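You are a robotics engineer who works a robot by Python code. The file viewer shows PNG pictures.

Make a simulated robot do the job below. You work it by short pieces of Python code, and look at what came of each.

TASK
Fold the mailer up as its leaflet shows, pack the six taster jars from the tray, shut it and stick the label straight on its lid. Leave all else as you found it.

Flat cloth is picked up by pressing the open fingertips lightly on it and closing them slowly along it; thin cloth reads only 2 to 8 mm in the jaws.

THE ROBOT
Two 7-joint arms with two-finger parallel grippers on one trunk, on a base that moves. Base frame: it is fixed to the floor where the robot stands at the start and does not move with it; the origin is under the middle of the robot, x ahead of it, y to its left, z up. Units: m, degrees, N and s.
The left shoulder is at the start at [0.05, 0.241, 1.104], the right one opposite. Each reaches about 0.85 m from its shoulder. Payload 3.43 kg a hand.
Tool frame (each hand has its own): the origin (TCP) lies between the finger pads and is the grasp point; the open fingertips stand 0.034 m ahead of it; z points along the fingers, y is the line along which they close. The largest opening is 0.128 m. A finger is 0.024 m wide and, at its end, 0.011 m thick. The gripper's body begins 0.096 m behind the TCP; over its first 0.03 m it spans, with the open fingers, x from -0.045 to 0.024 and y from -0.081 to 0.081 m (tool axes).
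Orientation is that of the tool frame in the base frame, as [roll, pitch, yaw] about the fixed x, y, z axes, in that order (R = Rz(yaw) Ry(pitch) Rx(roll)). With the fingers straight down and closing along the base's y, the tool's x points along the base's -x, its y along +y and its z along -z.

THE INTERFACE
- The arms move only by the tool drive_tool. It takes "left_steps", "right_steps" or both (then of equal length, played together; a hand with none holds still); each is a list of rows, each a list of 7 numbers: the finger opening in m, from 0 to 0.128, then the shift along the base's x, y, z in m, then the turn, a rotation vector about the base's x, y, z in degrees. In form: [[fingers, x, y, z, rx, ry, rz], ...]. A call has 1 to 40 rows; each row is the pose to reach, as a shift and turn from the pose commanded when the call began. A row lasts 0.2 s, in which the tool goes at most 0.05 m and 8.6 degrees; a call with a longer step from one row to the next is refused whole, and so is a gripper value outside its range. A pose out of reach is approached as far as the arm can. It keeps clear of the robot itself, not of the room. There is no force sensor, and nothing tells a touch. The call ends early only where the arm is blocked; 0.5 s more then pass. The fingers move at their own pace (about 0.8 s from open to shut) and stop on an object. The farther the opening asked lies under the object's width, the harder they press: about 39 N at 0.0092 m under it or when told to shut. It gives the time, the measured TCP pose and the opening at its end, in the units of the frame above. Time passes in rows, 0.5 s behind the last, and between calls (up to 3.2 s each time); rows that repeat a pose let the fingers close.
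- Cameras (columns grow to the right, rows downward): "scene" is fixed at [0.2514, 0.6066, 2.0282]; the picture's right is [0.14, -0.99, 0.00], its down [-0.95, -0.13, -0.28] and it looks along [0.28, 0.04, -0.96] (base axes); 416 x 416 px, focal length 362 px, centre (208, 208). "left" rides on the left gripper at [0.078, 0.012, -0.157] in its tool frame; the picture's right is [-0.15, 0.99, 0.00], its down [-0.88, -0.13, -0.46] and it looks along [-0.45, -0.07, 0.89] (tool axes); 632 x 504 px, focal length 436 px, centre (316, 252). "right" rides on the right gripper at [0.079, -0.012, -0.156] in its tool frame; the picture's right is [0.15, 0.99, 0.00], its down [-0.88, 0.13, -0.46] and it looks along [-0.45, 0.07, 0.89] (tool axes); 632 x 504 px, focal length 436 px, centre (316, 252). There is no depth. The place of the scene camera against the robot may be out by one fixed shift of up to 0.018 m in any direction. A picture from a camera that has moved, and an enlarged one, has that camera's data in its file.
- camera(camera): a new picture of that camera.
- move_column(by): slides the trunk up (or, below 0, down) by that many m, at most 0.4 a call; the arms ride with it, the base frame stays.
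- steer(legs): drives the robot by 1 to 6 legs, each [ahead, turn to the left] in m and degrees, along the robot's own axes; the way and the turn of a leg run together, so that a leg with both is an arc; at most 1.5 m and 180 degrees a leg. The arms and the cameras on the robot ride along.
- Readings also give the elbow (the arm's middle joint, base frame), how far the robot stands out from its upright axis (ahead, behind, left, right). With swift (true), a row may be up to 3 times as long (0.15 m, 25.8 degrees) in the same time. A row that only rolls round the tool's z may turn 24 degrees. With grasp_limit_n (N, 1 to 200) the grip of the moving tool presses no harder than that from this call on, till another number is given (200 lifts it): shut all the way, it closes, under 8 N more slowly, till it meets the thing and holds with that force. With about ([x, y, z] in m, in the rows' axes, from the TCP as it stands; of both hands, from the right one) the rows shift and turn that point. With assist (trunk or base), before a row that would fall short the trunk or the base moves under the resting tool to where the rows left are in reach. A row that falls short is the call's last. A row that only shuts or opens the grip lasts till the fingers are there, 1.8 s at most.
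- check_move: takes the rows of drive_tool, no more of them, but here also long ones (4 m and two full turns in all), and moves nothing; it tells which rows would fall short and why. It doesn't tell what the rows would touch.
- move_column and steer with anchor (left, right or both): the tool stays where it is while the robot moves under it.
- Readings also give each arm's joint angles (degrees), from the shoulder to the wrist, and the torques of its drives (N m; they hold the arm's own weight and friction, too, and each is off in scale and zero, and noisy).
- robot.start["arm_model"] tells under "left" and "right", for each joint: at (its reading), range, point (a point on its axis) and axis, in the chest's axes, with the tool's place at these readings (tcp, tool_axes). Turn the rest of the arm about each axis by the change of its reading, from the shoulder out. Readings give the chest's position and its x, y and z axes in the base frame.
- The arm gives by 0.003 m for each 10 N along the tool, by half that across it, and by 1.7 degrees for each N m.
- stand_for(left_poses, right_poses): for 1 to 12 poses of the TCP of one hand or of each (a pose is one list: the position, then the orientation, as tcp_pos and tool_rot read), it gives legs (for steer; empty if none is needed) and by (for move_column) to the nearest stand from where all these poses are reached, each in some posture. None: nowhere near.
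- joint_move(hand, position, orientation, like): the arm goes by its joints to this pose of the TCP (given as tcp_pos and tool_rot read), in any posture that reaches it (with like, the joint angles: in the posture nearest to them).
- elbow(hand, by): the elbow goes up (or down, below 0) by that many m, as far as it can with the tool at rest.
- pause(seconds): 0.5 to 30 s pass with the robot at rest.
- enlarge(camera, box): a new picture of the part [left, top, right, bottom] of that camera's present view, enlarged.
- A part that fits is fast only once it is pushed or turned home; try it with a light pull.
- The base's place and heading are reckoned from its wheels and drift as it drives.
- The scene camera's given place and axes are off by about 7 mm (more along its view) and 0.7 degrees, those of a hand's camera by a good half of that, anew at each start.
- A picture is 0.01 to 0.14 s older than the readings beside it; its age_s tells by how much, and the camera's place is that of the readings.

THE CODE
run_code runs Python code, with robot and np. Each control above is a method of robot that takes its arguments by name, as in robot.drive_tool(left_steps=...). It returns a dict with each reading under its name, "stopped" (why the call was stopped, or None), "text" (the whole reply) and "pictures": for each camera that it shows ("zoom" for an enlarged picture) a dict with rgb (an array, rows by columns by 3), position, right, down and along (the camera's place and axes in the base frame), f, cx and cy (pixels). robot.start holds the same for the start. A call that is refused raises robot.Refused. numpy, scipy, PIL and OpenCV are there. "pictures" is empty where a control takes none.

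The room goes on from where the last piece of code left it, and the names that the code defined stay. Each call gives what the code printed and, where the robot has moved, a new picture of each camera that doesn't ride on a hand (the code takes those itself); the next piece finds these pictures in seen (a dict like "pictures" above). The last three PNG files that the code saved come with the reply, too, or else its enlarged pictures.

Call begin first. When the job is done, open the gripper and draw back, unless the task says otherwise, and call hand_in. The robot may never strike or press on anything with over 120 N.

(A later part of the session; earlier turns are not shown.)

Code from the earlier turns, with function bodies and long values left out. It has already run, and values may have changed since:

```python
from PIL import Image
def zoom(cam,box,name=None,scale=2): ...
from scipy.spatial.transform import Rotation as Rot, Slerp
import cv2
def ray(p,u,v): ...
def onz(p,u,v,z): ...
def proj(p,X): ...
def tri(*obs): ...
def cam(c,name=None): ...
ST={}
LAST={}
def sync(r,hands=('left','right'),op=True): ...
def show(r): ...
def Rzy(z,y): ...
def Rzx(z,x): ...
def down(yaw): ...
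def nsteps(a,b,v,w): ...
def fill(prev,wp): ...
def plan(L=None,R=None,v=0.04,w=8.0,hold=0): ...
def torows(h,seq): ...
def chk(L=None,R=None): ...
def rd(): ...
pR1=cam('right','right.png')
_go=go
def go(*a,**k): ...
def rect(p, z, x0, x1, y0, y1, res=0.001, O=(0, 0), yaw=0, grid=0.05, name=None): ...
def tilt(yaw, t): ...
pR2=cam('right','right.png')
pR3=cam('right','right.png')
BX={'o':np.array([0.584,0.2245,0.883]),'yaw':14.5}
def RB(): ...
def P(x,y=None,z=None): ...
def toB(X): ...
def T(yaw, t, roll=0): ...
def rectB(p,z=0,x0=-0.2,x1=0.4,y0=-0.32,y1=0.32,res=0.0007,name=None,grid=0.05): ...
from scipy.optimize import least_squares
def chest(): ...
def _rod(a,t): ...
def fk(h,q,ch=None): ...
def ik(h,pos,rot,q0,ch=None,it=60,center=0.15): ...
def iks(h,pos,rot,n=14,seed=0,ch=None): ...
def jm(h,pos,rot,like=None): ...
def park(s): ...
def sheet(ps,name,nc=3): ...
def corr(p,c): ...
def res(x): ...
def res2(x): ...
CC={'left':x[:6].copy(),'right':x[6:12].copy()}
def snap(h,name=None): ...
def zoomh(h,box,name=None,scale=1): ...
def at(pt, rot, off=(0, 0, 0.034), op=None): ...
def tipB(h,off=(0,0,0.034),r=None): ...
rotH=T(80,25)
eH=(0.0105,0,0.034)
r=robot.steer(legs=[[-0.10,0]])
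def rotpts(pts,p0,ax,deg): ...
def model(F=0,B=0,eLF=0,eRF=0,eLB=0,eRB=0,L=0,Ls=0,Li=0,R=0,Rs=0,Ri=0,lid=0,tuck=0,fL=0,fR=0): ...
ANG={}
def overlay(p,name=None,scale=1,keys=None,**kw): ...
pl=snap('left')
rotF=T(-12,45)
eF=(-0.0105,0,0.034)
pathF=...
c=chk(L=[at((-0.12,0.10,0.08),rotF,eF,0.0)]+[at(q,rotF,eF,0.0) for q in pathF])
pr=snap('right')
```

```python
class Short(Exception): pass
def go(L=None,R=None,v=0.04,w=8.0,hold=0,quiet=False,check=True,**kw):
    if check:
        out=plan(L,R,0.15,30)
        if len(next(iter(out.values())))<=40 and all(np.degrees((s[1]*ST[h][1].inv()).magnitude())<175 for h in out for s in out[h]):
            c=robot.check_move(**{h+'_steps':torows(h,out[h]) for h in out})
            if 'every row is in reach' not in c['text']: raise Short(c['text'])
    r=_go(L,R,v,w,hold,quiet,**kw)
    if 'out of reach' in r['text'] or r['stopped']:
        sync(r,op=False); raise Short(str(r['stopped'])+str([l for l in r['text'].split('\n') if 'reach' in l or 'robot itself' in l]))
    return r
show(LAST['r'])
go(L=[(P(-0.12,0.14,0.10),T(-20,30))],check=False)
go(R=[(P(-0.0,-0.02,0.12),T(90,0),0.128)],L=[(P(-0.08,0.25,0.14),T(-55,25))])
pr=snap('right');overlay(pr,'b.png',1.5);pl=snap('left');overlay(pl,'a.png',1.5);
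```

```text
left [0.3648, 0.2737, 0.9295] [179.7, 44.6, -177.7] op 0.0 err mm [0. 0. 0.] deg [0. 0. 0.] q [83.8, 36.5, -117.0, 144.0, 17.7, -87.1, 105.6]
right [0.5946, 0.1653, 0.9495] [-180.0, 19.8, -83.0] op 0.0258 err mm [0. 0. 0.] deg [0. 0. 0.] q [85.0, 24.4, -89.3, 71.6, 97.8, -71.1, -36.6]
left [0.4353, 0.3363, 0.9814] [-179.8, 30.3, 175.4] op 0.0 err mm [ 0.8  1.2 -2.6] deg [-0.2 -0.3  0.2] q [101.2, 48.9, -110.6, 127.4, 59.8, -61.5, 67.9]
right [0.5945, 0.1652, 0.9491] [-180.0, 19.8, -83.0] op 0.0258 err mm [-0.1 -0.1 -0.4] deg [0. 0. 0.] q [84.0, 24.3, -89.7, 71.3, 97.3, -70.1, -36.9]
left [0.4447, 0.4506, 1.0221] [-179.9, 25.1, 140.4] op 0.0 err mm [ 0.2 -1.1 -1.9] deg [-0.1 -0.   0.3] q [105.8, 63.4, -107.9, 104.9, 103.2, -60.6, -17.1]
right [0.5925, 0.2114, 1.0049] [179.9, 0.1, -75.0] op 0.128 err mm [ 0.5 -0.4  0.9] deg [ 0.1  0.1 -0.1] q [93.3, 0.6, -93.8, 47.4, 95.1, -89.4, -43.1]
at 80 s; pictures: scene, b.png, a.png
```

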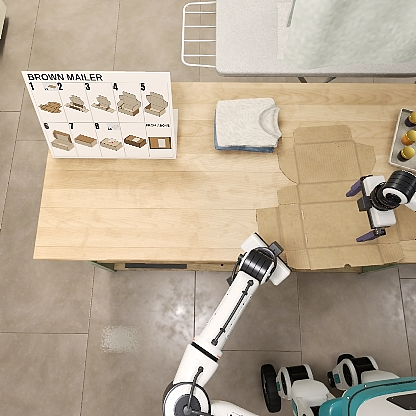

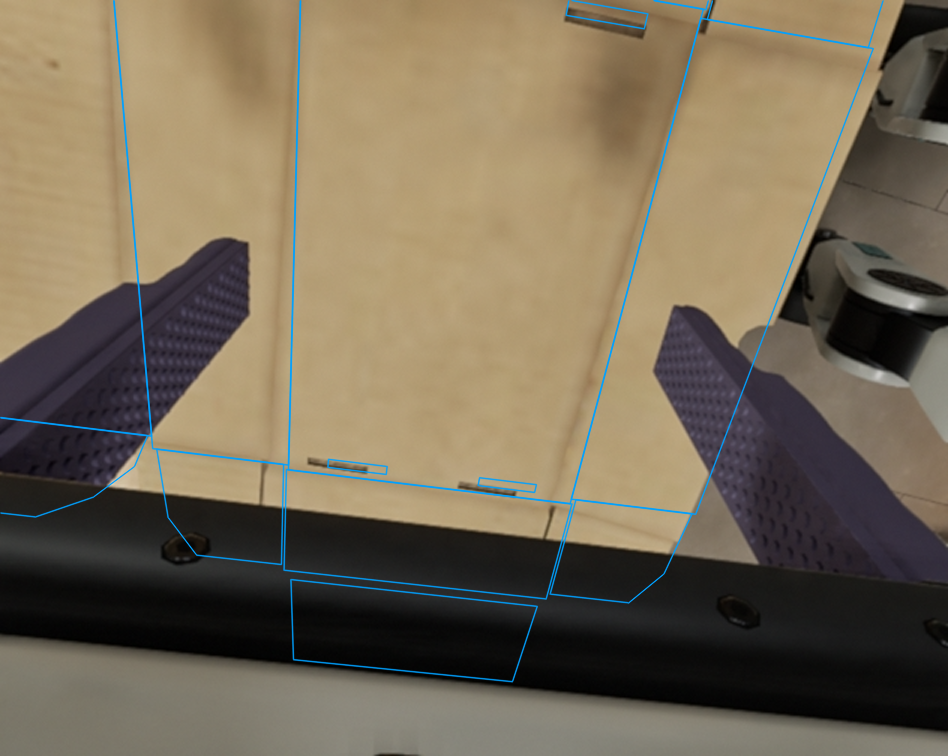

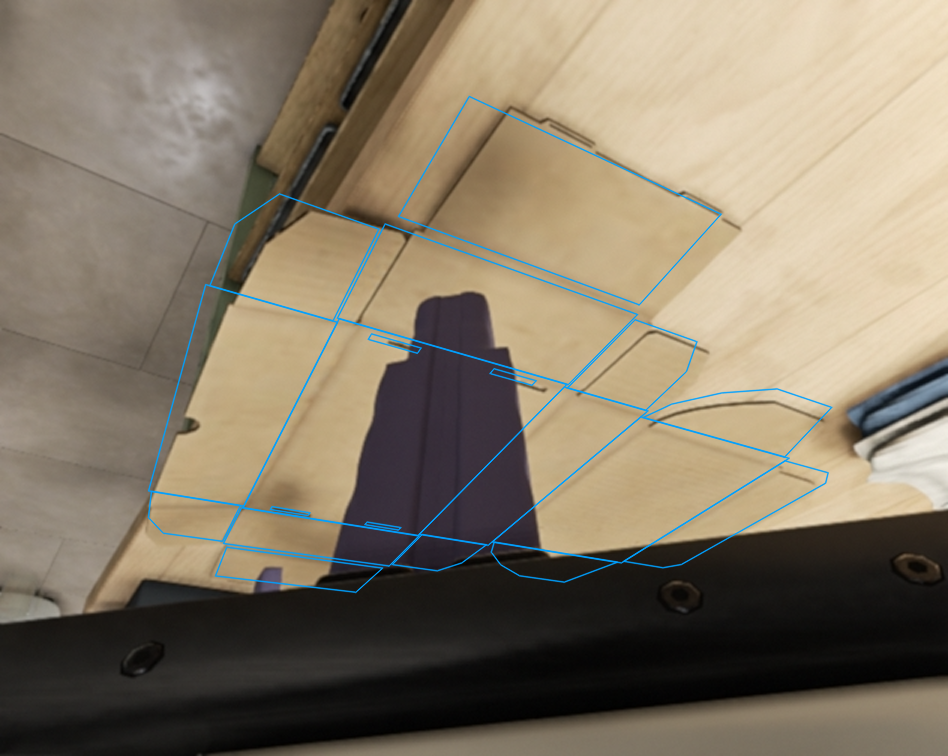

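```python
SL=dict(LF1=(-.054,.1085),LF2=(-.024,.1085),LB1=(.024,.1085),LB2=(.054,.1085),RF1=(-.054,-.1085),RF2=(-.024,-.1085),RB1=(.024,-.1085),RB2=(.054,-.1085))
def fit(obs,free=(),pose=True,sc=1.0,apply=True):
    # obs: (picture, key, (u,v)); key = slot name | (panel, vertex) | 3-vector
    o0,y0=BX['o'].copy(),BX['yaw']
    def f(x):
        BX['o']=o0+np.r_[x[:2],0]*pose;BX['yaw']=y0+x[2]*100*pose
        M=model(**{**ANG,**{k:x[3+i]*100 for i,k in enumerate(free)}});out=[]
        for p,k,uv in obs:
            X=np.r_[SL[k],0] if isinstance(k,str) else (M[k[0]][k[1]] if isinstance(k[0],str) else np.array(k))
            out+=list(proj(p,P(X))-np.array(uv)/sc)
        return np.r_[out,x[:3]*10]
    s=least_squares(f,np.r_[0,0,0,[ANG.get(k,0)/100+1e-3 for k in free]],x_scale=0.001,diff_step=None)
    r=f(s.x); a={k:round(s.x[3+i]*100,1) for i,k in enumerate(free)}
    print('pose',BX['o'],round(BX['yaw'],2),'shift mm',(s.x[:2]*1000).round(1),round(s.x[2]*100,2),a,'res px',np.hypot(r[:-3:2],r[1:-3:2]).round(1))
    if apply: ANG.update(a)
    else: BX['o'],BX['yaw']=o0,y0
fit([(pr,'RF2',(566,14)),(pr,'RF1',(644,31)),(pr,'LB2',(308,461)),(pr,'LB1',(367,469)),(pr,'LF2',(459,485)),(pr,'LF1',(516,492)),(pl,('Li',3),(511,108)),(pl,('Li',2),(741,229))],sc=1.5)
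# table edge in world
_B0=Rot.from_euler('z',15.089,degrees=True);_o0=np.array([0.5868,0.2312,0.884])
EDGE=[_o0+_B0.apply([-0.118+0.121*y,y,0]) for y in(-0.2,0.2)]
def edgeX(y):
    a,b=toB(EDGE[0]),toB(EDGE[1]);return a[0]+(b[0]-a[0])*(y-a[1])/(b[1]-a[1])
print([round(edgeX(y),4) for y in(-0.2,-0.1,0,0.1,0.2)])
for rot in (T(180,0),T(0,0),T(180,10),T(180,20)):
    print(rot.as_euler('xyz',degrees=True).round())
    pos=at((0,0,0),rot)[0]
    for q,mg,el in iks('right',pos,rot): print('   ',np.round(q),round(mg),toB(el))
```

```text
pose [0.5914 0.2334 0.884 ] 12.49 shift mm [4.6 2.3] -2.6 {} res px [0.2 0.8 1.8 0.8 1.7 0.5 1.7 1. ]
[np.float64(-0.1374), np.float64(-0.1298), np.float64(-0.1223), np.float64(-0.1148), np.float64(-0.1073)]
[-180.    0.   12.]
    [  86.   -6. -101.   38.  -84.   81.   46.] 17 [-0.2189 -0.2007  0.3171]
    [  71.  -10.  -54.   38.   47.  -96. -139.] 13 [-0.2351 -0.1867  0.2521]
[-180.    0. -168.]
    [  81.   -6.  -87.   37.  -98.   85. -134.] 17 [-0.2209 -0.2022  0.2968]
[-180.   10.   12.]
[-180.   20.   12.]
at 80 s; pictures: none, as the robot has not moved
```

```python
rH=T(180,0)
go(R=[at((-0.012,0,0.06),rH,op=0.128)],L=[at((-0.13,0.09,0.07),T(-25,35),eF,0.0)],quiet=True)
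go(R=[at((-0.012,0,0.01),rH)],quiet=True)
go(R=[at((-0.012,0,-0.007),rH)],v=0.006)
rotF=T(-15,45);Y=0.055
go(L=[at((-0.160,Y,0.02),rotF,eF),at((-0.160,Y,-0.018),rotF,eF),at((-0.129,Y,-0.018),rotF,eF)],v=0.02)
def arcF(th,r=0.05): return (-0.074-r*np.cos(np.radians(th)),Y,r*np.sin(np.radians(th)))
go(L=[at(q,rotF,eF) for q in [(-0.128,Y,0.0),(-0.122,Y,0.02),(-0.109,Y,0.035)]],v=0.008)
overlay(snap('left'),'a.png',F=45);overlay(snap('right'),'b.png',F=45);
```

```text
left [0.4189, 0.2975, 0.975] [-180.0, 35.2, 167.3] op 0.0 err mm [ 1.3 -1.8 -0.8] deg [-0.  -0.2 -0.2] q [95.8, 48.2, -110.3, 132.9, 47.8, -59.5, 70.4]
right [0.5794, 0.2307, 0.9164] [-180.0, 0.1, 12.5] op 0.1281 err mm [-0.3 -0.1  5.4] deg [-0.   0.1  0. ] q [83.0, -3.6, -93.3, 43.2, 87.3, -83.0, -130.1]
left [0.4231, 0.2596, 0.8816] [-179.6, 45.1, 177.8] op 0.0 err mm [ 1. -1. -1.] deg [-0.3 -0.1  0. ] q [74.6, 35.0, -115.2, 126.9, 10.6, -71.8, 97.8]
right [0.5794, 0.2307, 0.9164] [-180.0, 0.1, 12.5] op 0.1281 err mm [-0.3 -0.1  5.4] deg [-0.   0.1  0. ] q [83.0, -3.5, -93.3, 43.2, 87.3, -83.0, -130.1]
left [0.4421, 0.2648, 0.9345] [-179.5, 44.6, 177.9] op 0.0 err mm [ 0.5 -0.1 -1.1] deg [-0.3  0.4  0.1] q [82.2, 36.4, -110.5, 129.4, 22.2, -71.8, 93.4]
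right [0.5796, 0.2308, 0.918] [-180.0, 0.1, 12.5] op 0.1281 err mm [-0.1 -0.   7. ] deg [-0.   0.1  0. ] q [83.1, -3.6, -93.2, 43.0, 87.3, -83.1, -130.2]
at 89 s; pictures: scene, a.png, b.png
```

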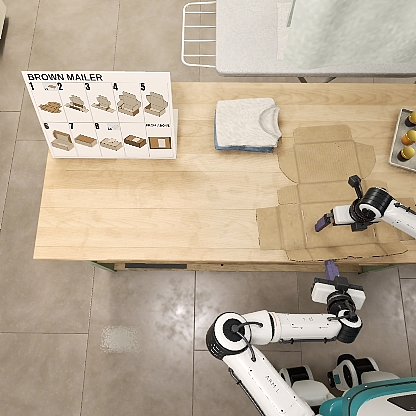

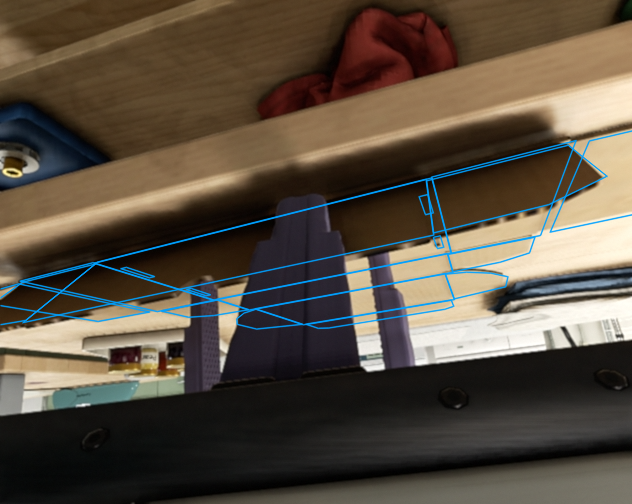

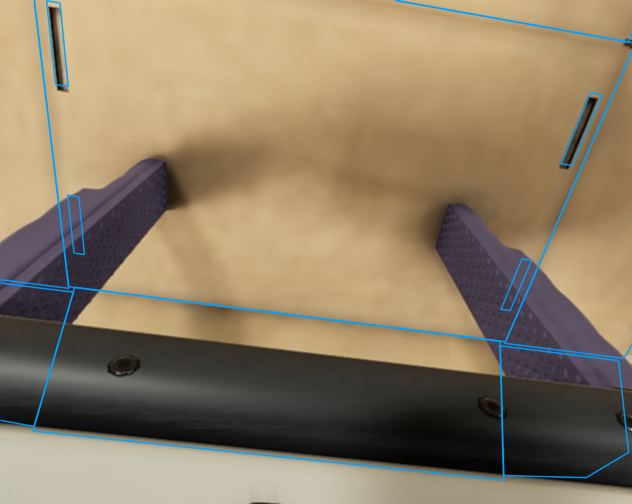

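```python
go(L=[at(arcF(t),rotF,eF) for t in (55,65,75,85,92,98)],v=0.008,hold=3)
pl=snap('left');overlay(pl,'a.png',F=100)
go(L=[at((-0.10,Y,0.052),rotF,eF),at((-0.135,Y,0.055),rotF,eF)],v=0.01)
go(L=[(P(-0.09,0.22,0.09),T(-70,40),0.128)])
pl=snap('left');overlay(pl,'b.png',1.5,F=75);
```

```text
left [0.4814, 0.2728, 0.9499] [-179.4, 44.6, 177.9] op 0.0 err mm [-1.2 -1.2 -0.2] deg [-0.4  0.4 -0. ] q [86.4, 35.8, -109.2, 123.2, 28.6, -66.0, 89.2]
right [0.5822, 0.2313, 0.9177] [179.9, -0.3, 12.2] op 0.128 err mm [2.5 0.5 6.7] deg [-0.  -0.3 -0.3] q [83.8, -3.6, -95.1, 43.1, 89.0, -82.1, -129.8]
left [0.4166, 0.2579, 0.9556] [-179.6, 45.0, 177.9] op 0.0 err mm [ 0.4 -1.4  0. ] deg [-0.3  0.   0.1] q [84.3, 36.8, -110.1, 135.9, 23.3, -77.0, 95.4]
right [0.5821, 0.2313, 0.9177] [179.9, -0.3, 12.2] op 0.128 err mm [2.4 0.5 6.7] deg [-0.  -0.3 -0.3] q [83.9, -3.6, -95.1, 43.2, 89.0, -82.2, -129.8]
left [0.4562, 0.4282, 0.9749] [-180.0, 40.0, 122.5] op 0.1277 err mm [ 0.3 -0.6  0.9] deg [-0.  0.  0.] q [99.6, 62.0, -116.0, 95.9, 128.7, -45.7, -59.8]
right [0.578, 0.2313, 0.9172] [-180.0, 0.1, 12.3] op 0.128 err mm [-1.7  0.5  6.2] deg [-0.   0.1 -0.2] q [83.9, -3.6, -95.0, 43.3, 89.3, -82.5, -129.7]
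at 96 s; pictures: scene, a.png, b.png
```

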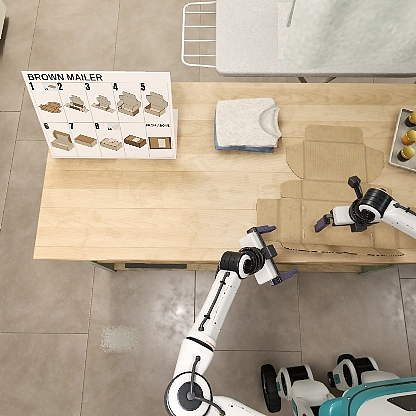

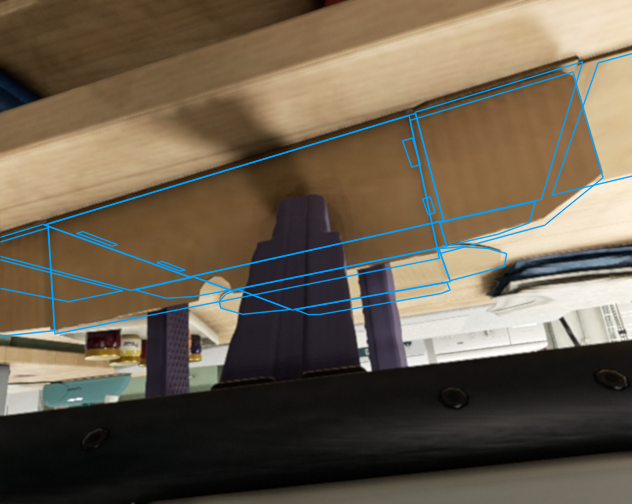

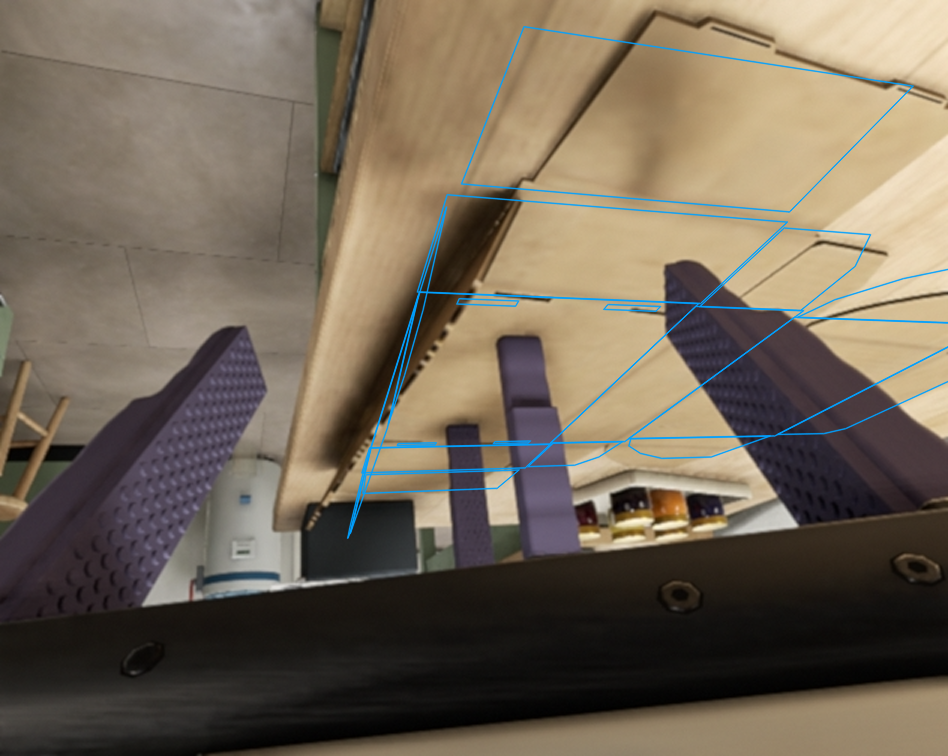

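```python
go(R=[at((-0.012,0,0.03),rH)],v=0.015,quiet=True)
go(R=[at((0.0,0,0.14),T(135,0))],L=[(P(-0.04,0.16,0.15),T(-50,15),0.128)],quiet=True)
pl=snap('left');overlay(pl,'a.png',1.5,F=65);pr=snap('right');overlay(pr,'b.png',1.5,F=65);
zoom('scene',[246,115,416,285],'c.png');
```

```text
at 99 s; pictures: scene, a.png, b.png, c.png
```

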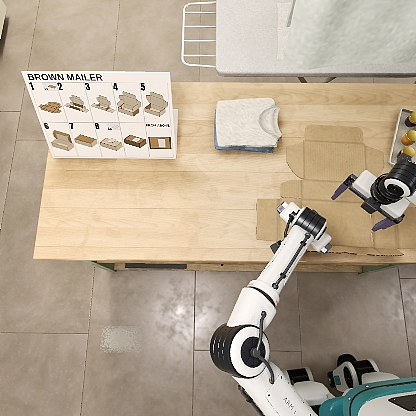

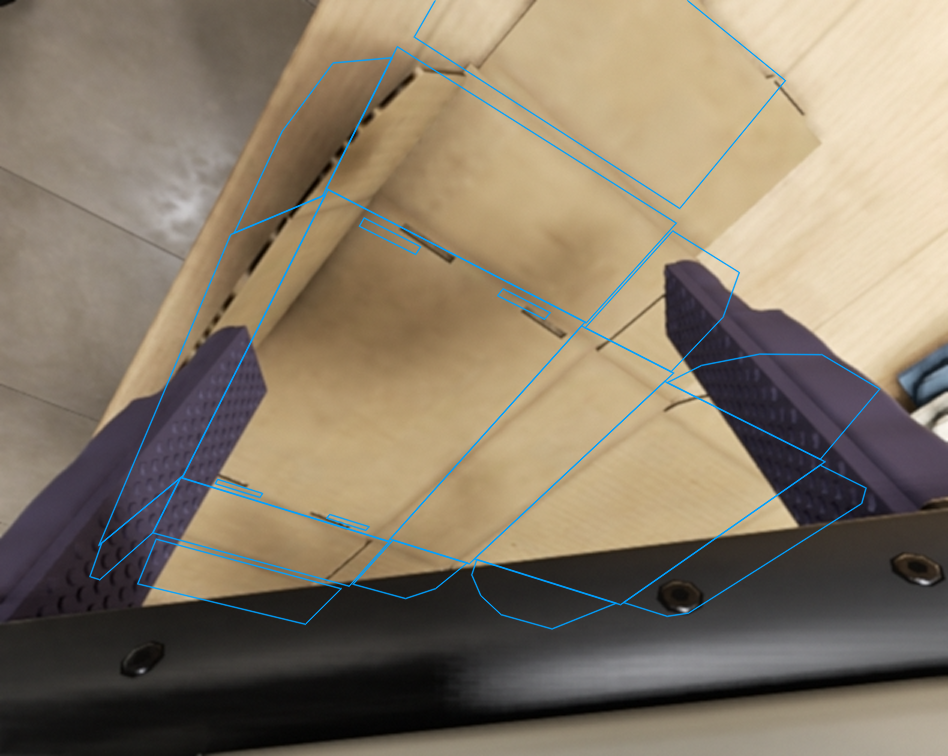

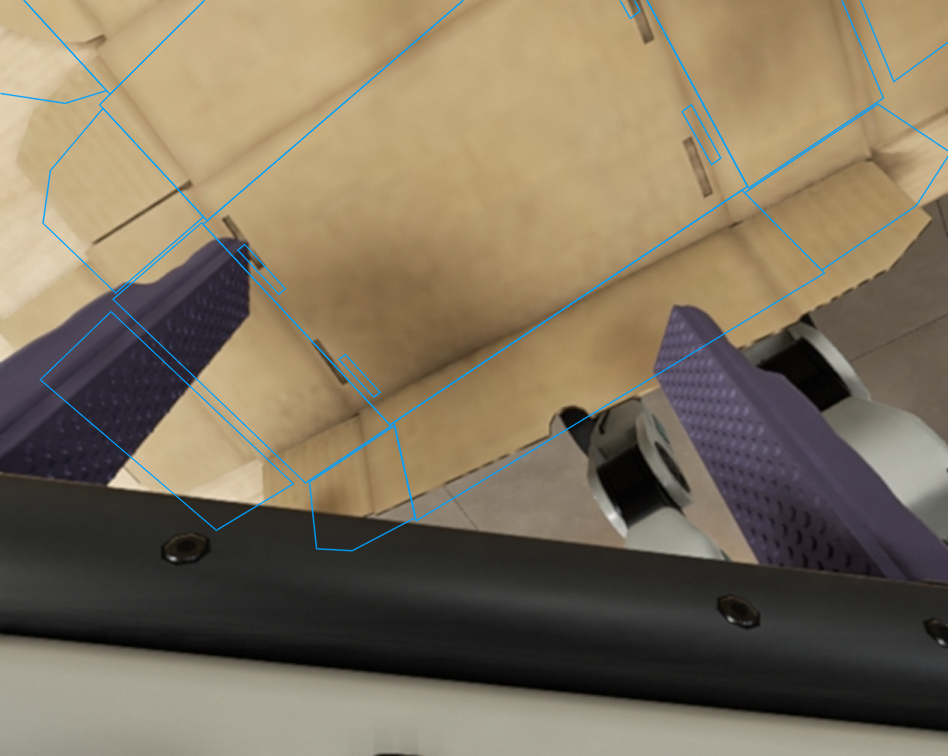

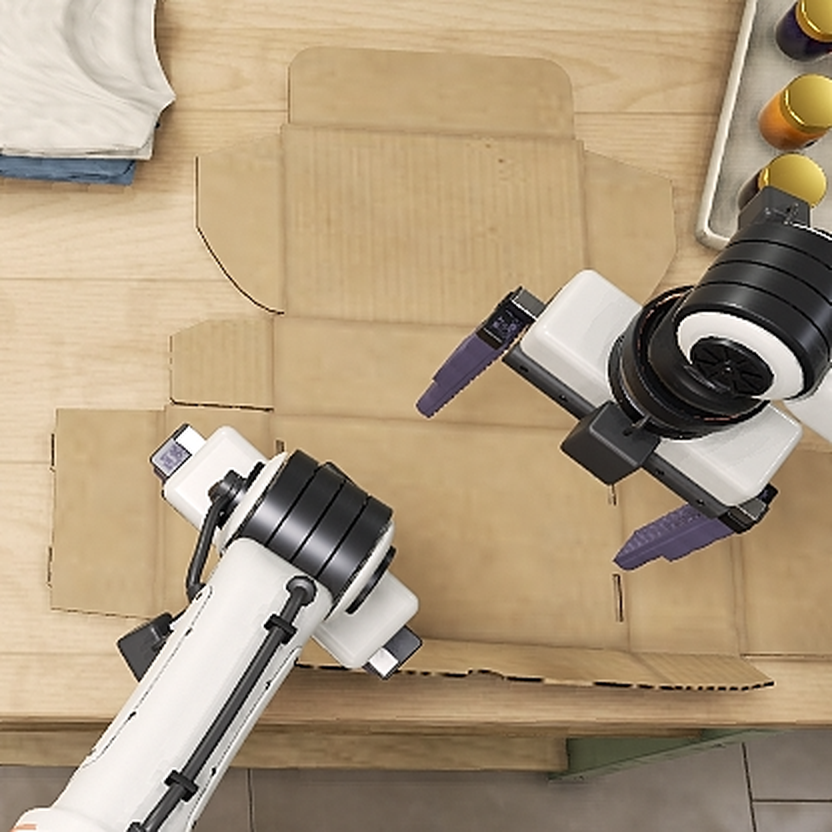

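```python
ANG['F']=65
fit([(pl,'LF1',(401,228)),(pl,'LF2',(454,261)),(pl,'LB1',(523,310)),(pl,'LB2',(566,336)),(pl,('Li',2),(821,143)),(pl,'RB1',(311,514)),
 (pr,'RF2',(687,139)),(pr,'RF1',(708,196)),(pr,'LB2',(225,217)),(pr,'LF2',(315,341)),(pr,'LF1',(346,383)),(pr,'RB1',(650,42)),
 (pr,('F',2),(373,515)),(pr,('eRF',2),(932,219)),(pl,('eLF',2),(417,69))],free=('F','eLF','eRF'),sc=1.5)
overlay(pl,'a.png',1.5);overlay(pr,'b.png',1.5);
print([round(edgeX(y),4) for y in(-0.2,-0.1,0,0.1,0.2)])
```

```text
pose [0.5928 0.2358 0.884 ] 4.8 shift mm [1.4 2.3] -7.69 {'F': np.float64(63.8), 'eLF': np.float64(-0.8), 'eRF': np.float64(-0.1)} res px [2.1 1.8 1.3 1.3 0.6 1.9 0.5 1.2 1.9 1.5 1.1 1.  1.2 1.7 1.3]
[np.float64(-0.1121), np.float64(-0.118), np.float64(-0.1239), np.float64(-0.1298), np.float64(-0.1358)]
at 99 s; pictures: a.png, b.png
```

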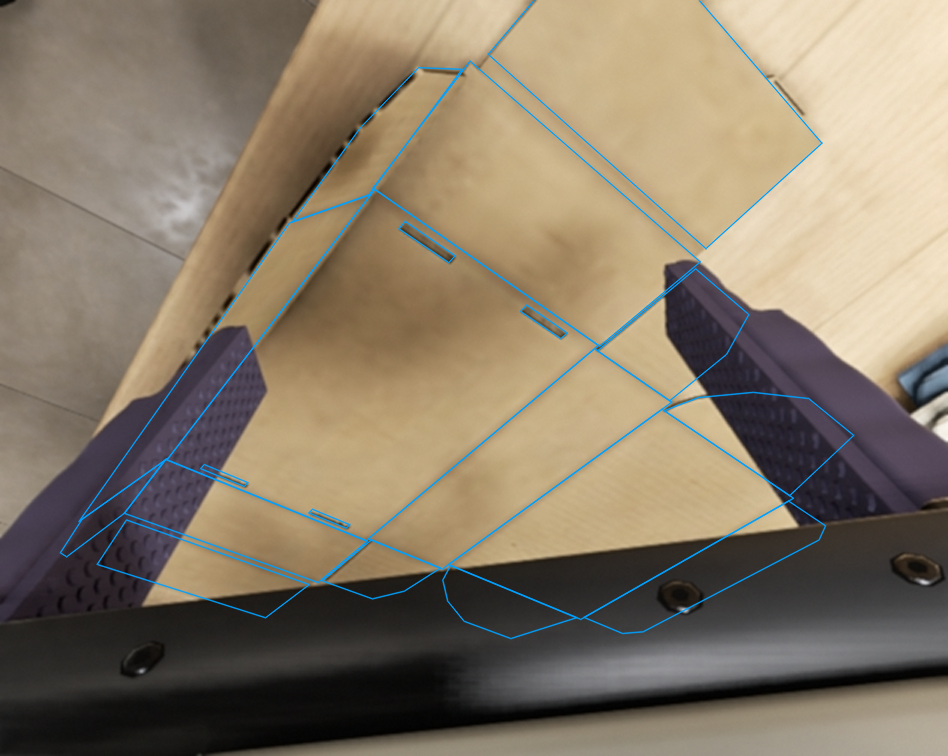

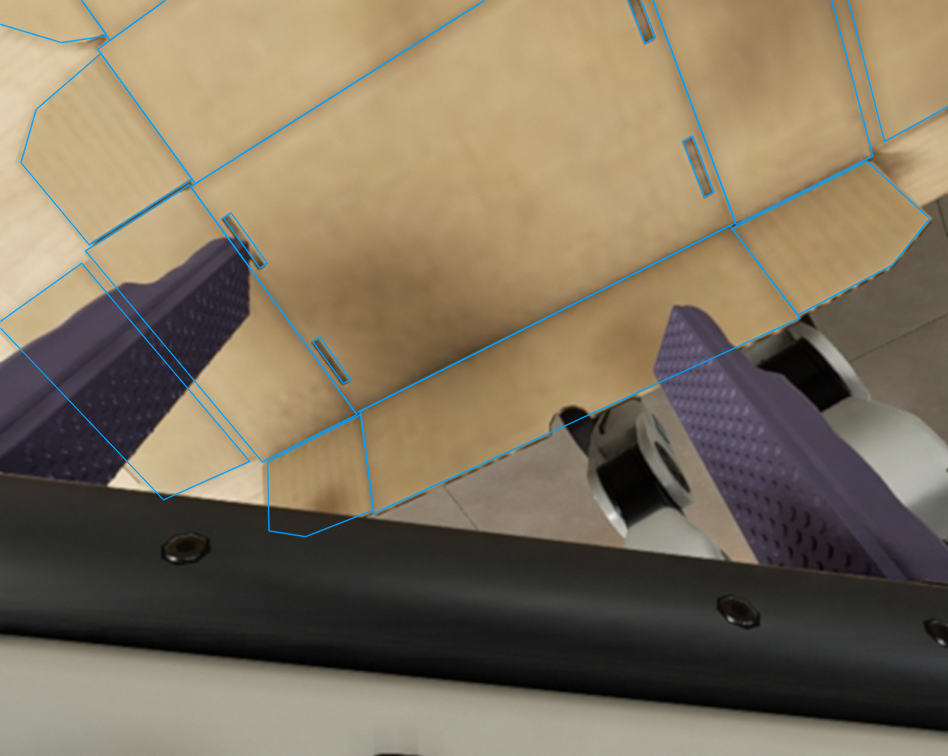

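```python
c1,c2,c3=[corr(p,CC['right']) for p in(pR1,pR2,pR3)]
for o in ([(c1,343,254),(c2,379,47)],[(c1,226,255),(c2,238,49)],[(c1,343,254),(c3,267,122)],[(c1,244,233),(c2,257,17)]):
    X,e=tri(*o);print(X,toB(X),e)
for o in ([(c2,445,184),(c3,318,270)],[(c2,332,142),(c3,214,209)],[(c2,347,193),(c3,223,260)],[(c2,403,210),(c3,276,288)],[(c2,361,267),(corr(pR2,CC['right']),361,267),(seen['scene'],416,115)]):
    X,e=tri(*o);print(X,toB(X),e)
go(R=[(P(-0.06,-0.06,0.14),T(0,0),0.03)],L=[(P(-0.06,0.24,0.20),T(-90,55),0.128)])
pl=snap('left')
def toolgrid(p,h,name,sc=1.5):
    im=cv2.resize(p['rgb'],None,fx=sc,fy=sc,interpolation=cv2.INTER_CUBIC)
    for lo,hi in GB:
        c=np.array([[x,y,z] for x in(lo[0],hi[0]) for y in(lo[1],hi[1]) for z in(lo[2],hi[2])])
        uv=proj(p,ST[h][0]+ST[h][1].apply(c))*sc
        for i in range(8):
            for j in(1,2,4):
                if i&j==0: cv2.line(im,tuple(uv[i].astype(int).tolist()),tuple(uv[i+j].astype(int).tolist()),(255,0,0),1)
    Image.fromarray(im).save(name)
GB=[((-.024,-.081,-.16),(.024,.081,-.096)),((-.045,-.02,-.14),(-.024,.02,-.096)),((.06,-.033,-.19),(.105,.009,-.15)),((-.04,-.04,-.28),(.04,.04,-.16)),((-.012,-.027,-.096),(.012,.027,.034))]
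toolgrid(pl,'right','a.png')
```

```text
[ 0.6622 -0.0483  0.9062] [ 0.0454 -0.2889  0.0222] [0.0008, 0.0008]
[ 0.7073 -0.1863  0.8642] [ 0.0788 -0.4302 -0.0198] [0.0012, 0.0012]
[ 0.6396 -0.0563  0.9529] [ 0.0223 -0.295   0.069 ] [0.0005, 0.0005]
[ 0.6599 -0.1636  0.8921] [ 0.0335 -0.4035  0.0081] [0.0003, 0.0003]
[0.8099 0.0702 0.9124] [ 0.2025 -0.1832  0.0284] [0.0009, 0.0009]
[ 0.7755 -0.075   0.9126] [ 0.1561 -0.325   0.0287] [0.003, 0.003]
[ 0.8333 -0.0455  0.9273] [ 0.2162 -0.3004  0.0433] [0.0011, 0.0011]
[0.8514 0.0298 0.924 ] [ 0.2405 -0.2269  0.0401] [0.0008, 0.0008]
[0.9828 0.0017 0.928 ] [ 0.3691 -0.2658  0.044 ] [0.0059, 0.0059, 0.0117]
left [0.5147, 0.4686, 1.0832] [180.0, 55.4, 94.8] op 0.1277 err mm [ 1.8 -1.3 -0.8] deg [-0.4 -0.   0. ] q [89.4, 37.6, -92.7, 36.4, 146.6, -98.3, -98.6]
right [0.5386, 0.1715, 1.0237] [-179.8, -0.2, -175.5] op 0.03 err mm [ 0.6  0.6 -0.3] deg [-0.2  0.2 -0.3] q [94.7, 14.2, -92.0, 75.4, 94.8, -90.4, 72.0]
at 103 s; pictures: scene, a.png
```

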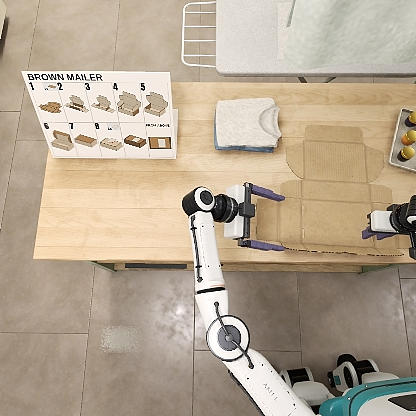

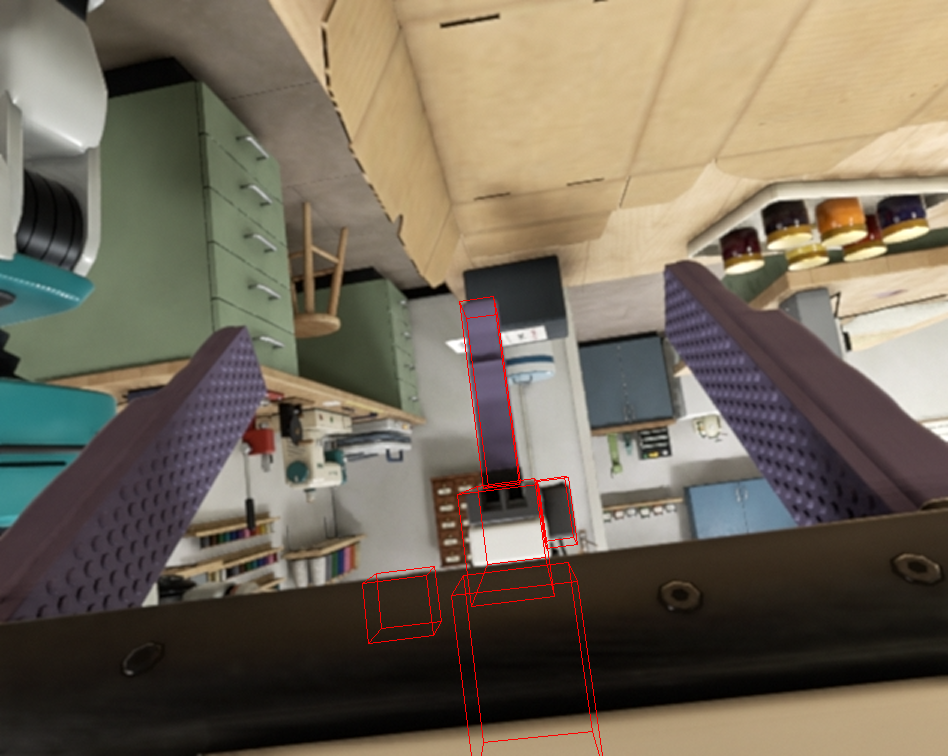

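```python
ZT=0.882
def upto(p,u,v,X):  # height of the point above X seen at pixel u,v
    o,d=ray(p,u,v);t=((X-o)[:2]@d[:2])/(d[:2]@d[:2]);return o+d*t
a=onz(pl,557/1.5,256/1.5,ZT);b=onz(pl,465/1.5,270/1.5,ZT);print(a,b,toB(a),toB(b),upto(pl,567/1.5,320/1.5,a))
for z in (0.955,):
    print([onz(c1,u,v,z).round(3).tolist() for u,v in((343,254),(226,255),(215,150),(344,148))])
    print([onz(c1,u,v,z+0.002).round(3).tolist() for u,v in((322,232),(244,233),(233,113),(321,111))])
print([onz(c3,u,v,0.905).round(3).tolist() for u,v in((318,270),(214,209),(146,315))],[onz(c2,u,v,0.905).round(3).tolist() for u,v in((445,184),(332,142),(281,253),(374,275))])
print([onz(seen['scene'],u,v,0.91).round(3).tolist() for u,v in((278,150),(281,132),(274,98),(216,150))])
```

```text
[ 0.6424 -0.0632  0.882 ] [ 0.5385 -0.0736  0.882 ] [ 0.0245 -0.3021 -0.002 ] [-0.0799 -0.3037 -0.002 ] [ 0.6428 -0.0632  0.956 ]
[[0.638, -0.056, 0.955], [0.657, -0.173, 0.955], [0.553, -0.189, 0.955], [0.533, -0.075, 0.955]]
[[0.617, -0.081, 0.957], [0.629, -0.156, 0.957], [0.518, -0.175, 0.957], [0.504, -0.1, 0.957]]
[[0.816, 0.072, 0.905], [0.784, -0.077, 0.905], [0.997, -0.117, 0.905]] [[0.815, 0.074, 0.905], [0.778, -0.073, 0.905], [0.995, -0.116, 0.905], [1.021, 0.035, 0.905]]
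[[0.809, 0.446, 0.91], [0.877, 0.441, 0.91], [1.007, 0.477, 0.91], [0.78, 0.653, 0.91]]
at 103 s; pictures: none, as the robot has not moved
```

```python
def gboxes(h,op):
    sy=1 if h=='left' else -1;o=op/2
    return {'f+':((-.011,o,-.012),(.011,o+.011,.034)),'f-':((-.011,-o-.011,-.012),(.011,-o,.034)),
     'F+':((-.012,o,-.096),(.012,o+.019,-.012)),'F-':((-.012,-o-.019,-.096),(.012,-o,-.012)),
     'body':((-.024,-.081,-.16),(.024,.081,-.096)),'box':((-.045,-.022,-.14),(-.024,.022,-.096)),
     'cam':((.055,sy*.012-.024,-.20),(.105,sy*.012+.024,-.145)),'wrist':((-.045,-.045,-.285),(.045,.045,-.16))}
def boxpts(lo,hi,d=0.012):
    g=np.stack(np.meshgrid(*[np.linspace(a,b,max(2,int(np.ceil((b-a)/d))+1)) for a,b in zip(lo,hi)],indexing='ij'),-1).reshape(-1,3)
    return g[((abs(g-lo)<1e-9)|(abs(g-hi)<1e-9)).any(1)]
def polypts(q,d=0.005):
    q=np.array(q);c=q.mean(0);out=[]
    for i in range(len(q)):
        a,b=q[i],q[(i+1)%len(q)];n=int(np.linalg.norm(a-b)/d)+2;m=int(max(np.linalg.norm(a-c),np.linalg.norm(b-c))/(d*1.5))+2
        e=a+np.linspace(0,1,n)[:,None]*(b-a);out.append((c+(e[None]-c)*np.linspace(0,1,m)[:,None,None]).reshape(-1,3))
    return np.vstack(out)
def prism(xy,z):
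    t=np.c_[np.array(xy),np.full(len(xy),z)];return np.vstack([polypts(t,0.008)]+[polypts([t[i],t[(i+1)%4],np.r_[t[(i+1)%4][:2],ZT],np.r_[t[i][:2],ZT]],0.008) for i in range(4)])
OBST={'disp':prism([(0.642,-0.056),(0.66,-0.175),(0.518,-0.192),(0.502,-0.075)],0.958),'tray':prism([(0.815,0.073),(0.78,-0.075),(0.995,-0.116),(1.021,0.035)],0.94),'shirts':prism([(0.80,0.435),(1.01,0.46),(0.99,0.68),(0.78,0.655)],0.925)}
def bdist(h,pose,W):
    Q=pose[1].inv().apply(W-pose[0]);out={}
    for k,(lo,hi) in gboxes(h,pose[2]).items():
        d=np.maximum(np.array(lo)-Q,Q-np.array(hi));out[k]=float((np.linalg.norm(np.maximum(d,0),axis=1)+np.minimum(d.max(1),0)).min())
    return out
def gpts(h,pose): return {k:pose[0]+pose[1].apply(boxpts(*b)) for k,b in gboxes(h,pose[2]).items()}
def clear(L=None,R=None,thr=0.012,skip=(),panels=None,**ang):
    ps={'left':fill(ST['left'],L),'right':fill(ST['right'],R)};msg=[]
    M=panels or {k:P(q) for k,q in model(**{**ANG,**ang}).items() if not k.startswith('slot')}
    things={**{k:polypts(q) for k,q in M.items()},**OBST}
    n=np.cross(EDGE[1]-EDGE[0],[0,0,1]);n/=np.linalg.norm(n)
    for h,x in(('left',L),('right',R)):
        if x is None: continue
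        for k,W in things.items():
            if k in skip: continue
            d=bdist(h,ps[h],W);msg+=['%s.%s-%s %.0f'%(h[0],a,k,v*1000) for a,v in d.items() if v<thr]
        for a,W in gpts(h,ps[h]).items():
            v=np.maximum(W[:,2]-ZT,-(W-EDGE[0])@n).min()
            if v<thr: msg.append('%s.%s-table %.0f'%(h[0],a,v*1000))
    for a,W in gpts('right',ps['right']).items():
        d=bdist('left',ps['left'],W);b=min(d,key=d.get)
        if d[b]<0.025: msg.append('L.%s-R.%s %.0f'%(b,a,d[b]*1000))
    return msg
rH=T(180,0);rotF=T(-8,50);Y=0.035
def arcF(th,r=0.052): 
    t=np.radians(th);return (-0.074-r*np.cos(t)-0.003*np.sin(t),Y,r*np.sin(t)-0.003*np.cos(t))
print(clear(L=at(arcF(122),rotF,eF,0),R=at((0.005,0,0),rH,op=0.128),F=122))
print(clear(L=at(arcF(50),rotF,eF,0),R=at((0.005,0,0),rH,op=0.128)))
chk(L=[at((-0.13,0.1,0.13),rotF,eF,0),at(arcF(50),rotF,eF,0),at(arcF(122),rotF,eF,0)],R=[at((0.005,-0.02,0.12),T(90,0),op=0.128),at((0.005,0,0.1),rH),at((0.005,0,0),rH,op=0.128)]);
```

```text
['l.f+-F 2', 'l.f--F 3', 'r.f+-base 0', 'r.f--base 0', 'r.f+-table 2', 'r.f--table 2']
['r.f+-base 0', 'r.f--base 0', 'r.f+-table 2', 'r.f--table 2']
every row is in reach
at 103 s; pictures: scene
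```

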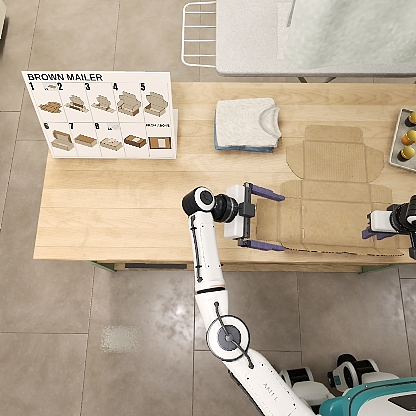

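```python
go(L=[at((-0.125,0.16,0.12),T(-30,35),eF,0)],quiet=True)
go(R=[at((0.005,-0.02,0.12),T(90,0),op=0.128),at((0.005,0,0.1),rH),at((0.005,0,0.01),rH)],quiet=True)
go(R=[at((0.005,0,-0.008),rH)],v=0.006,quiet=True)
go(L=[at((-0.135,0.06,0.07),T(-15,42),eF,0),at((-0.13,Y,0.04),rotF,eF,0),at(arcF(52),rotF,eF,0)],v=0.02)
go(L=[at(arcF(t),rotF,eF) for t in range(62,123,10)],v=0.008,hold=3)
print(tipB('left',eF),arcF(122))
pl=snap('left');overlay(pl,'a.png',1.5,F=122);pr=snap('right');overlay(pr,'b.png',1.5,F=122)
go(L=[at(arcF(t),rotF,eF) for t in (110,95,80,70)],v=0.012)
pl2=snap('left');overlay(pl2,'c.png',1.5,F=86);
```

```text
left [0.4493, 0.2629, 0.9371] [-179.8, 50.1, 177.1] op 0.0001 err mm [ 0.2 -0.5  0.2] deg [-0.1 -0.1  0.1] q [75.5, 38.0, -107.0, 129.3, 12.7, -72.5, 91.4]
right [0.5967, 0.2355, 0.9178] [-180.0, 0.1, 4.7] op 0.1275 err mm [-1.  -0.7  7.8] deg [-0.   0.1 -0.1] q [83.3, -9.1, -94.7, 30.5, 89.8, -82.5, -129.5]
left [0.507, 0.2681, 0.9432] [-179.6, 49.9, 177.3] op 0.0001 err mm [-1.3 -0.3 -0.3] deg [-0.3  0.1  0.2] q [77.9, 34.9, -104.0, 118.6, 19.2, -65.4, 86.9]
right [0.599, 0.2375, 0.917] [-180.0, -0.3, 4.5] op 0.1274 err mm [1.3 1.3 7. ] deg [ 0.  -0.3 -0.3] q [83.1, -9.2, -94.8, 30.1, 89.7, -82.2, -129.6]
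[-0.0503  0.0349  0.0454] (np.float64(-0.04898834254834263), 0.035, np.float64(0.045688258792833766))
left [0.4627, 0.2635, 0.945] [-179.7, 50.2, 177.0] op 0.0001 err mm [-0.1 -1.  -0.6] deg [-0.2 -0.2 -0. ] q [77.3, 37.4, -106.4, 127.6, 15.1, -71.2, 90.7]
right [0.599, 0.2375, 0.917] [-180.0, -0.2, 4.5] op 0.1274 err mm [1.3 1.3 7. ] deg [ 0.  -0.2 -0.3] q [83.2, -9.2, -94.8, 30.2, 89.7, -82.3, -129.5]
at 120 s; pictures: scene, a.png, b.png, c.png
```

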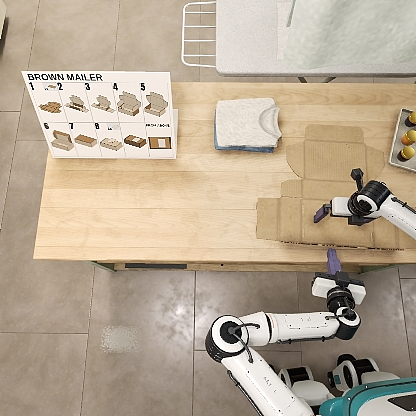

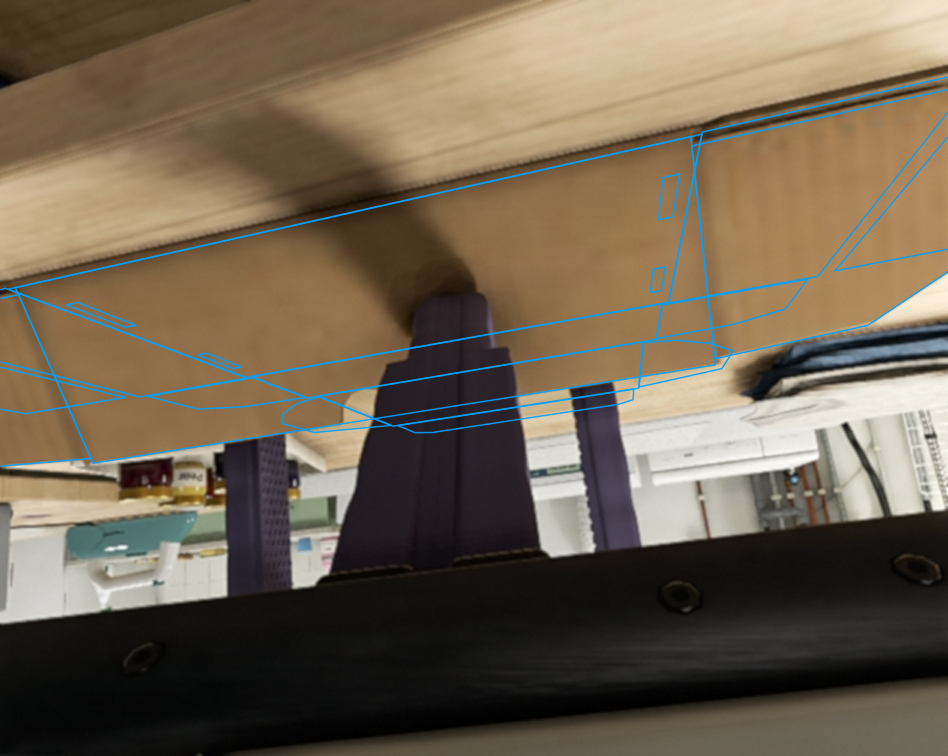

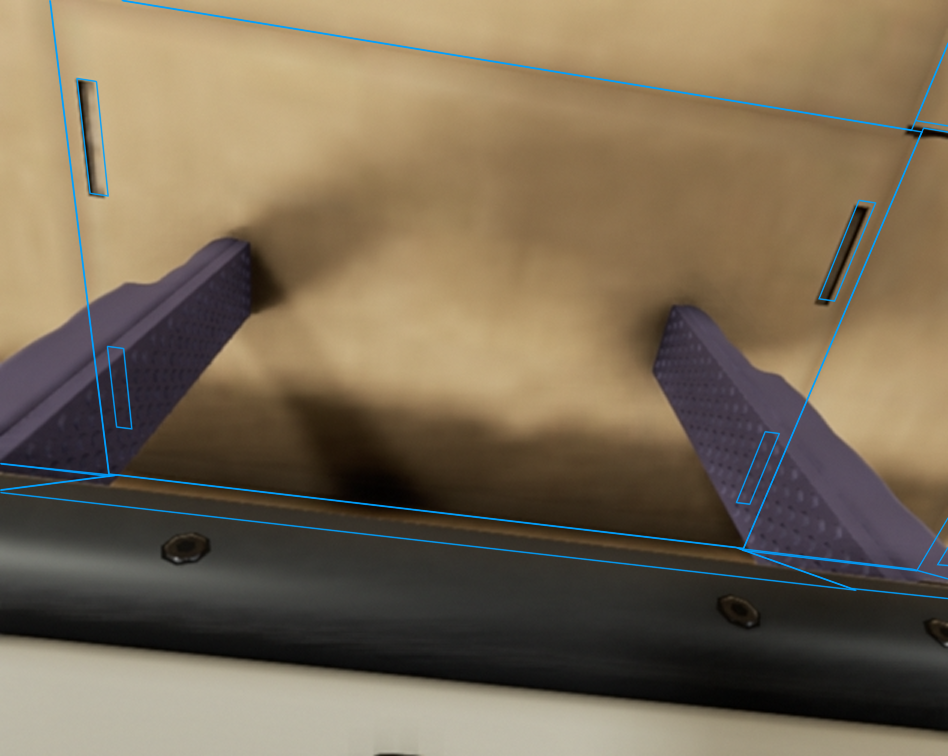

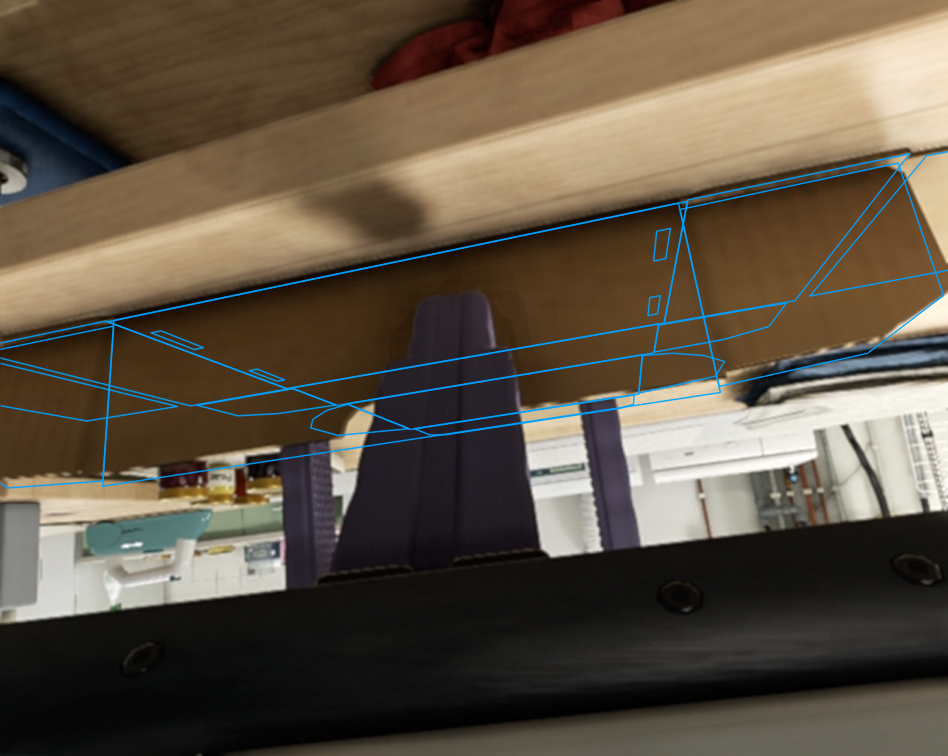

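```python
go(L=[at((-0.125,0.04,0.06),rotF,eF),at((-0.125,0.08,0.11),T(-20,35),eF),at((-0.09,0.2,0.11),T(-60,25),eF)],quiet=True)
go(L=[(P(-0.06,0.22,0.12),T(-90,25),0.128)],quiet=True)
pl=snap('left');overlay(pl,'a.png',1.5,F=90);
```

```text
at 124 s; pictures: scene, a.png
```

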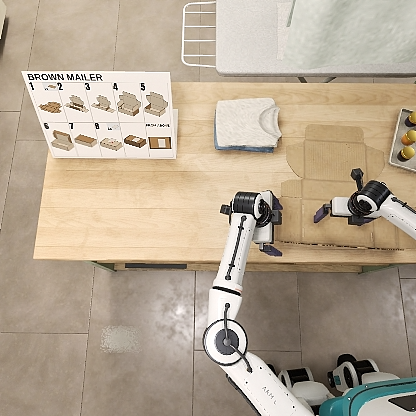

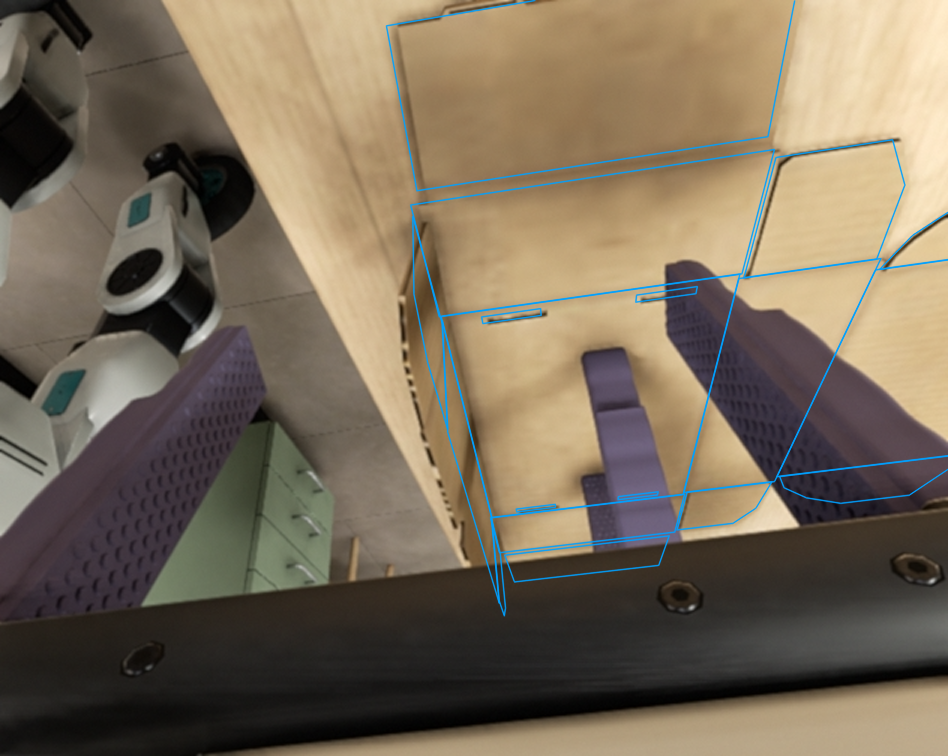

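```python
fit([(pl,'LF1',(487,321)),(pl,'LF2',(546,314)),(pl,'LB1',(641,300)),(pl,('Li',3),(398,26)),(pl,'RF1',(519,512)),(pl,'RF2',(558,507)),(pl,('eLB',0),(749,277)),(pl,('eLF',2),(403,295)),(pl,('eLF',3),(406,362))],free=('F',),sc=1.5)
overlay(pl,'a.png',1.5)
robot.pause(seconds=15)
pl2=snap('left');overlay(pl2,'b.png',1.5);
```

```text
pose [0.595 0.235 0.884] 4.45 shift mm [ 2.2 -0.8] -0.35 {'F': np.float64(79.9)} res px [0.7 1.1 0.6 0.3 1.  0.8 1.4 1.8 2. ]
at 139 s; pictures: scene, a.png, b.png
```

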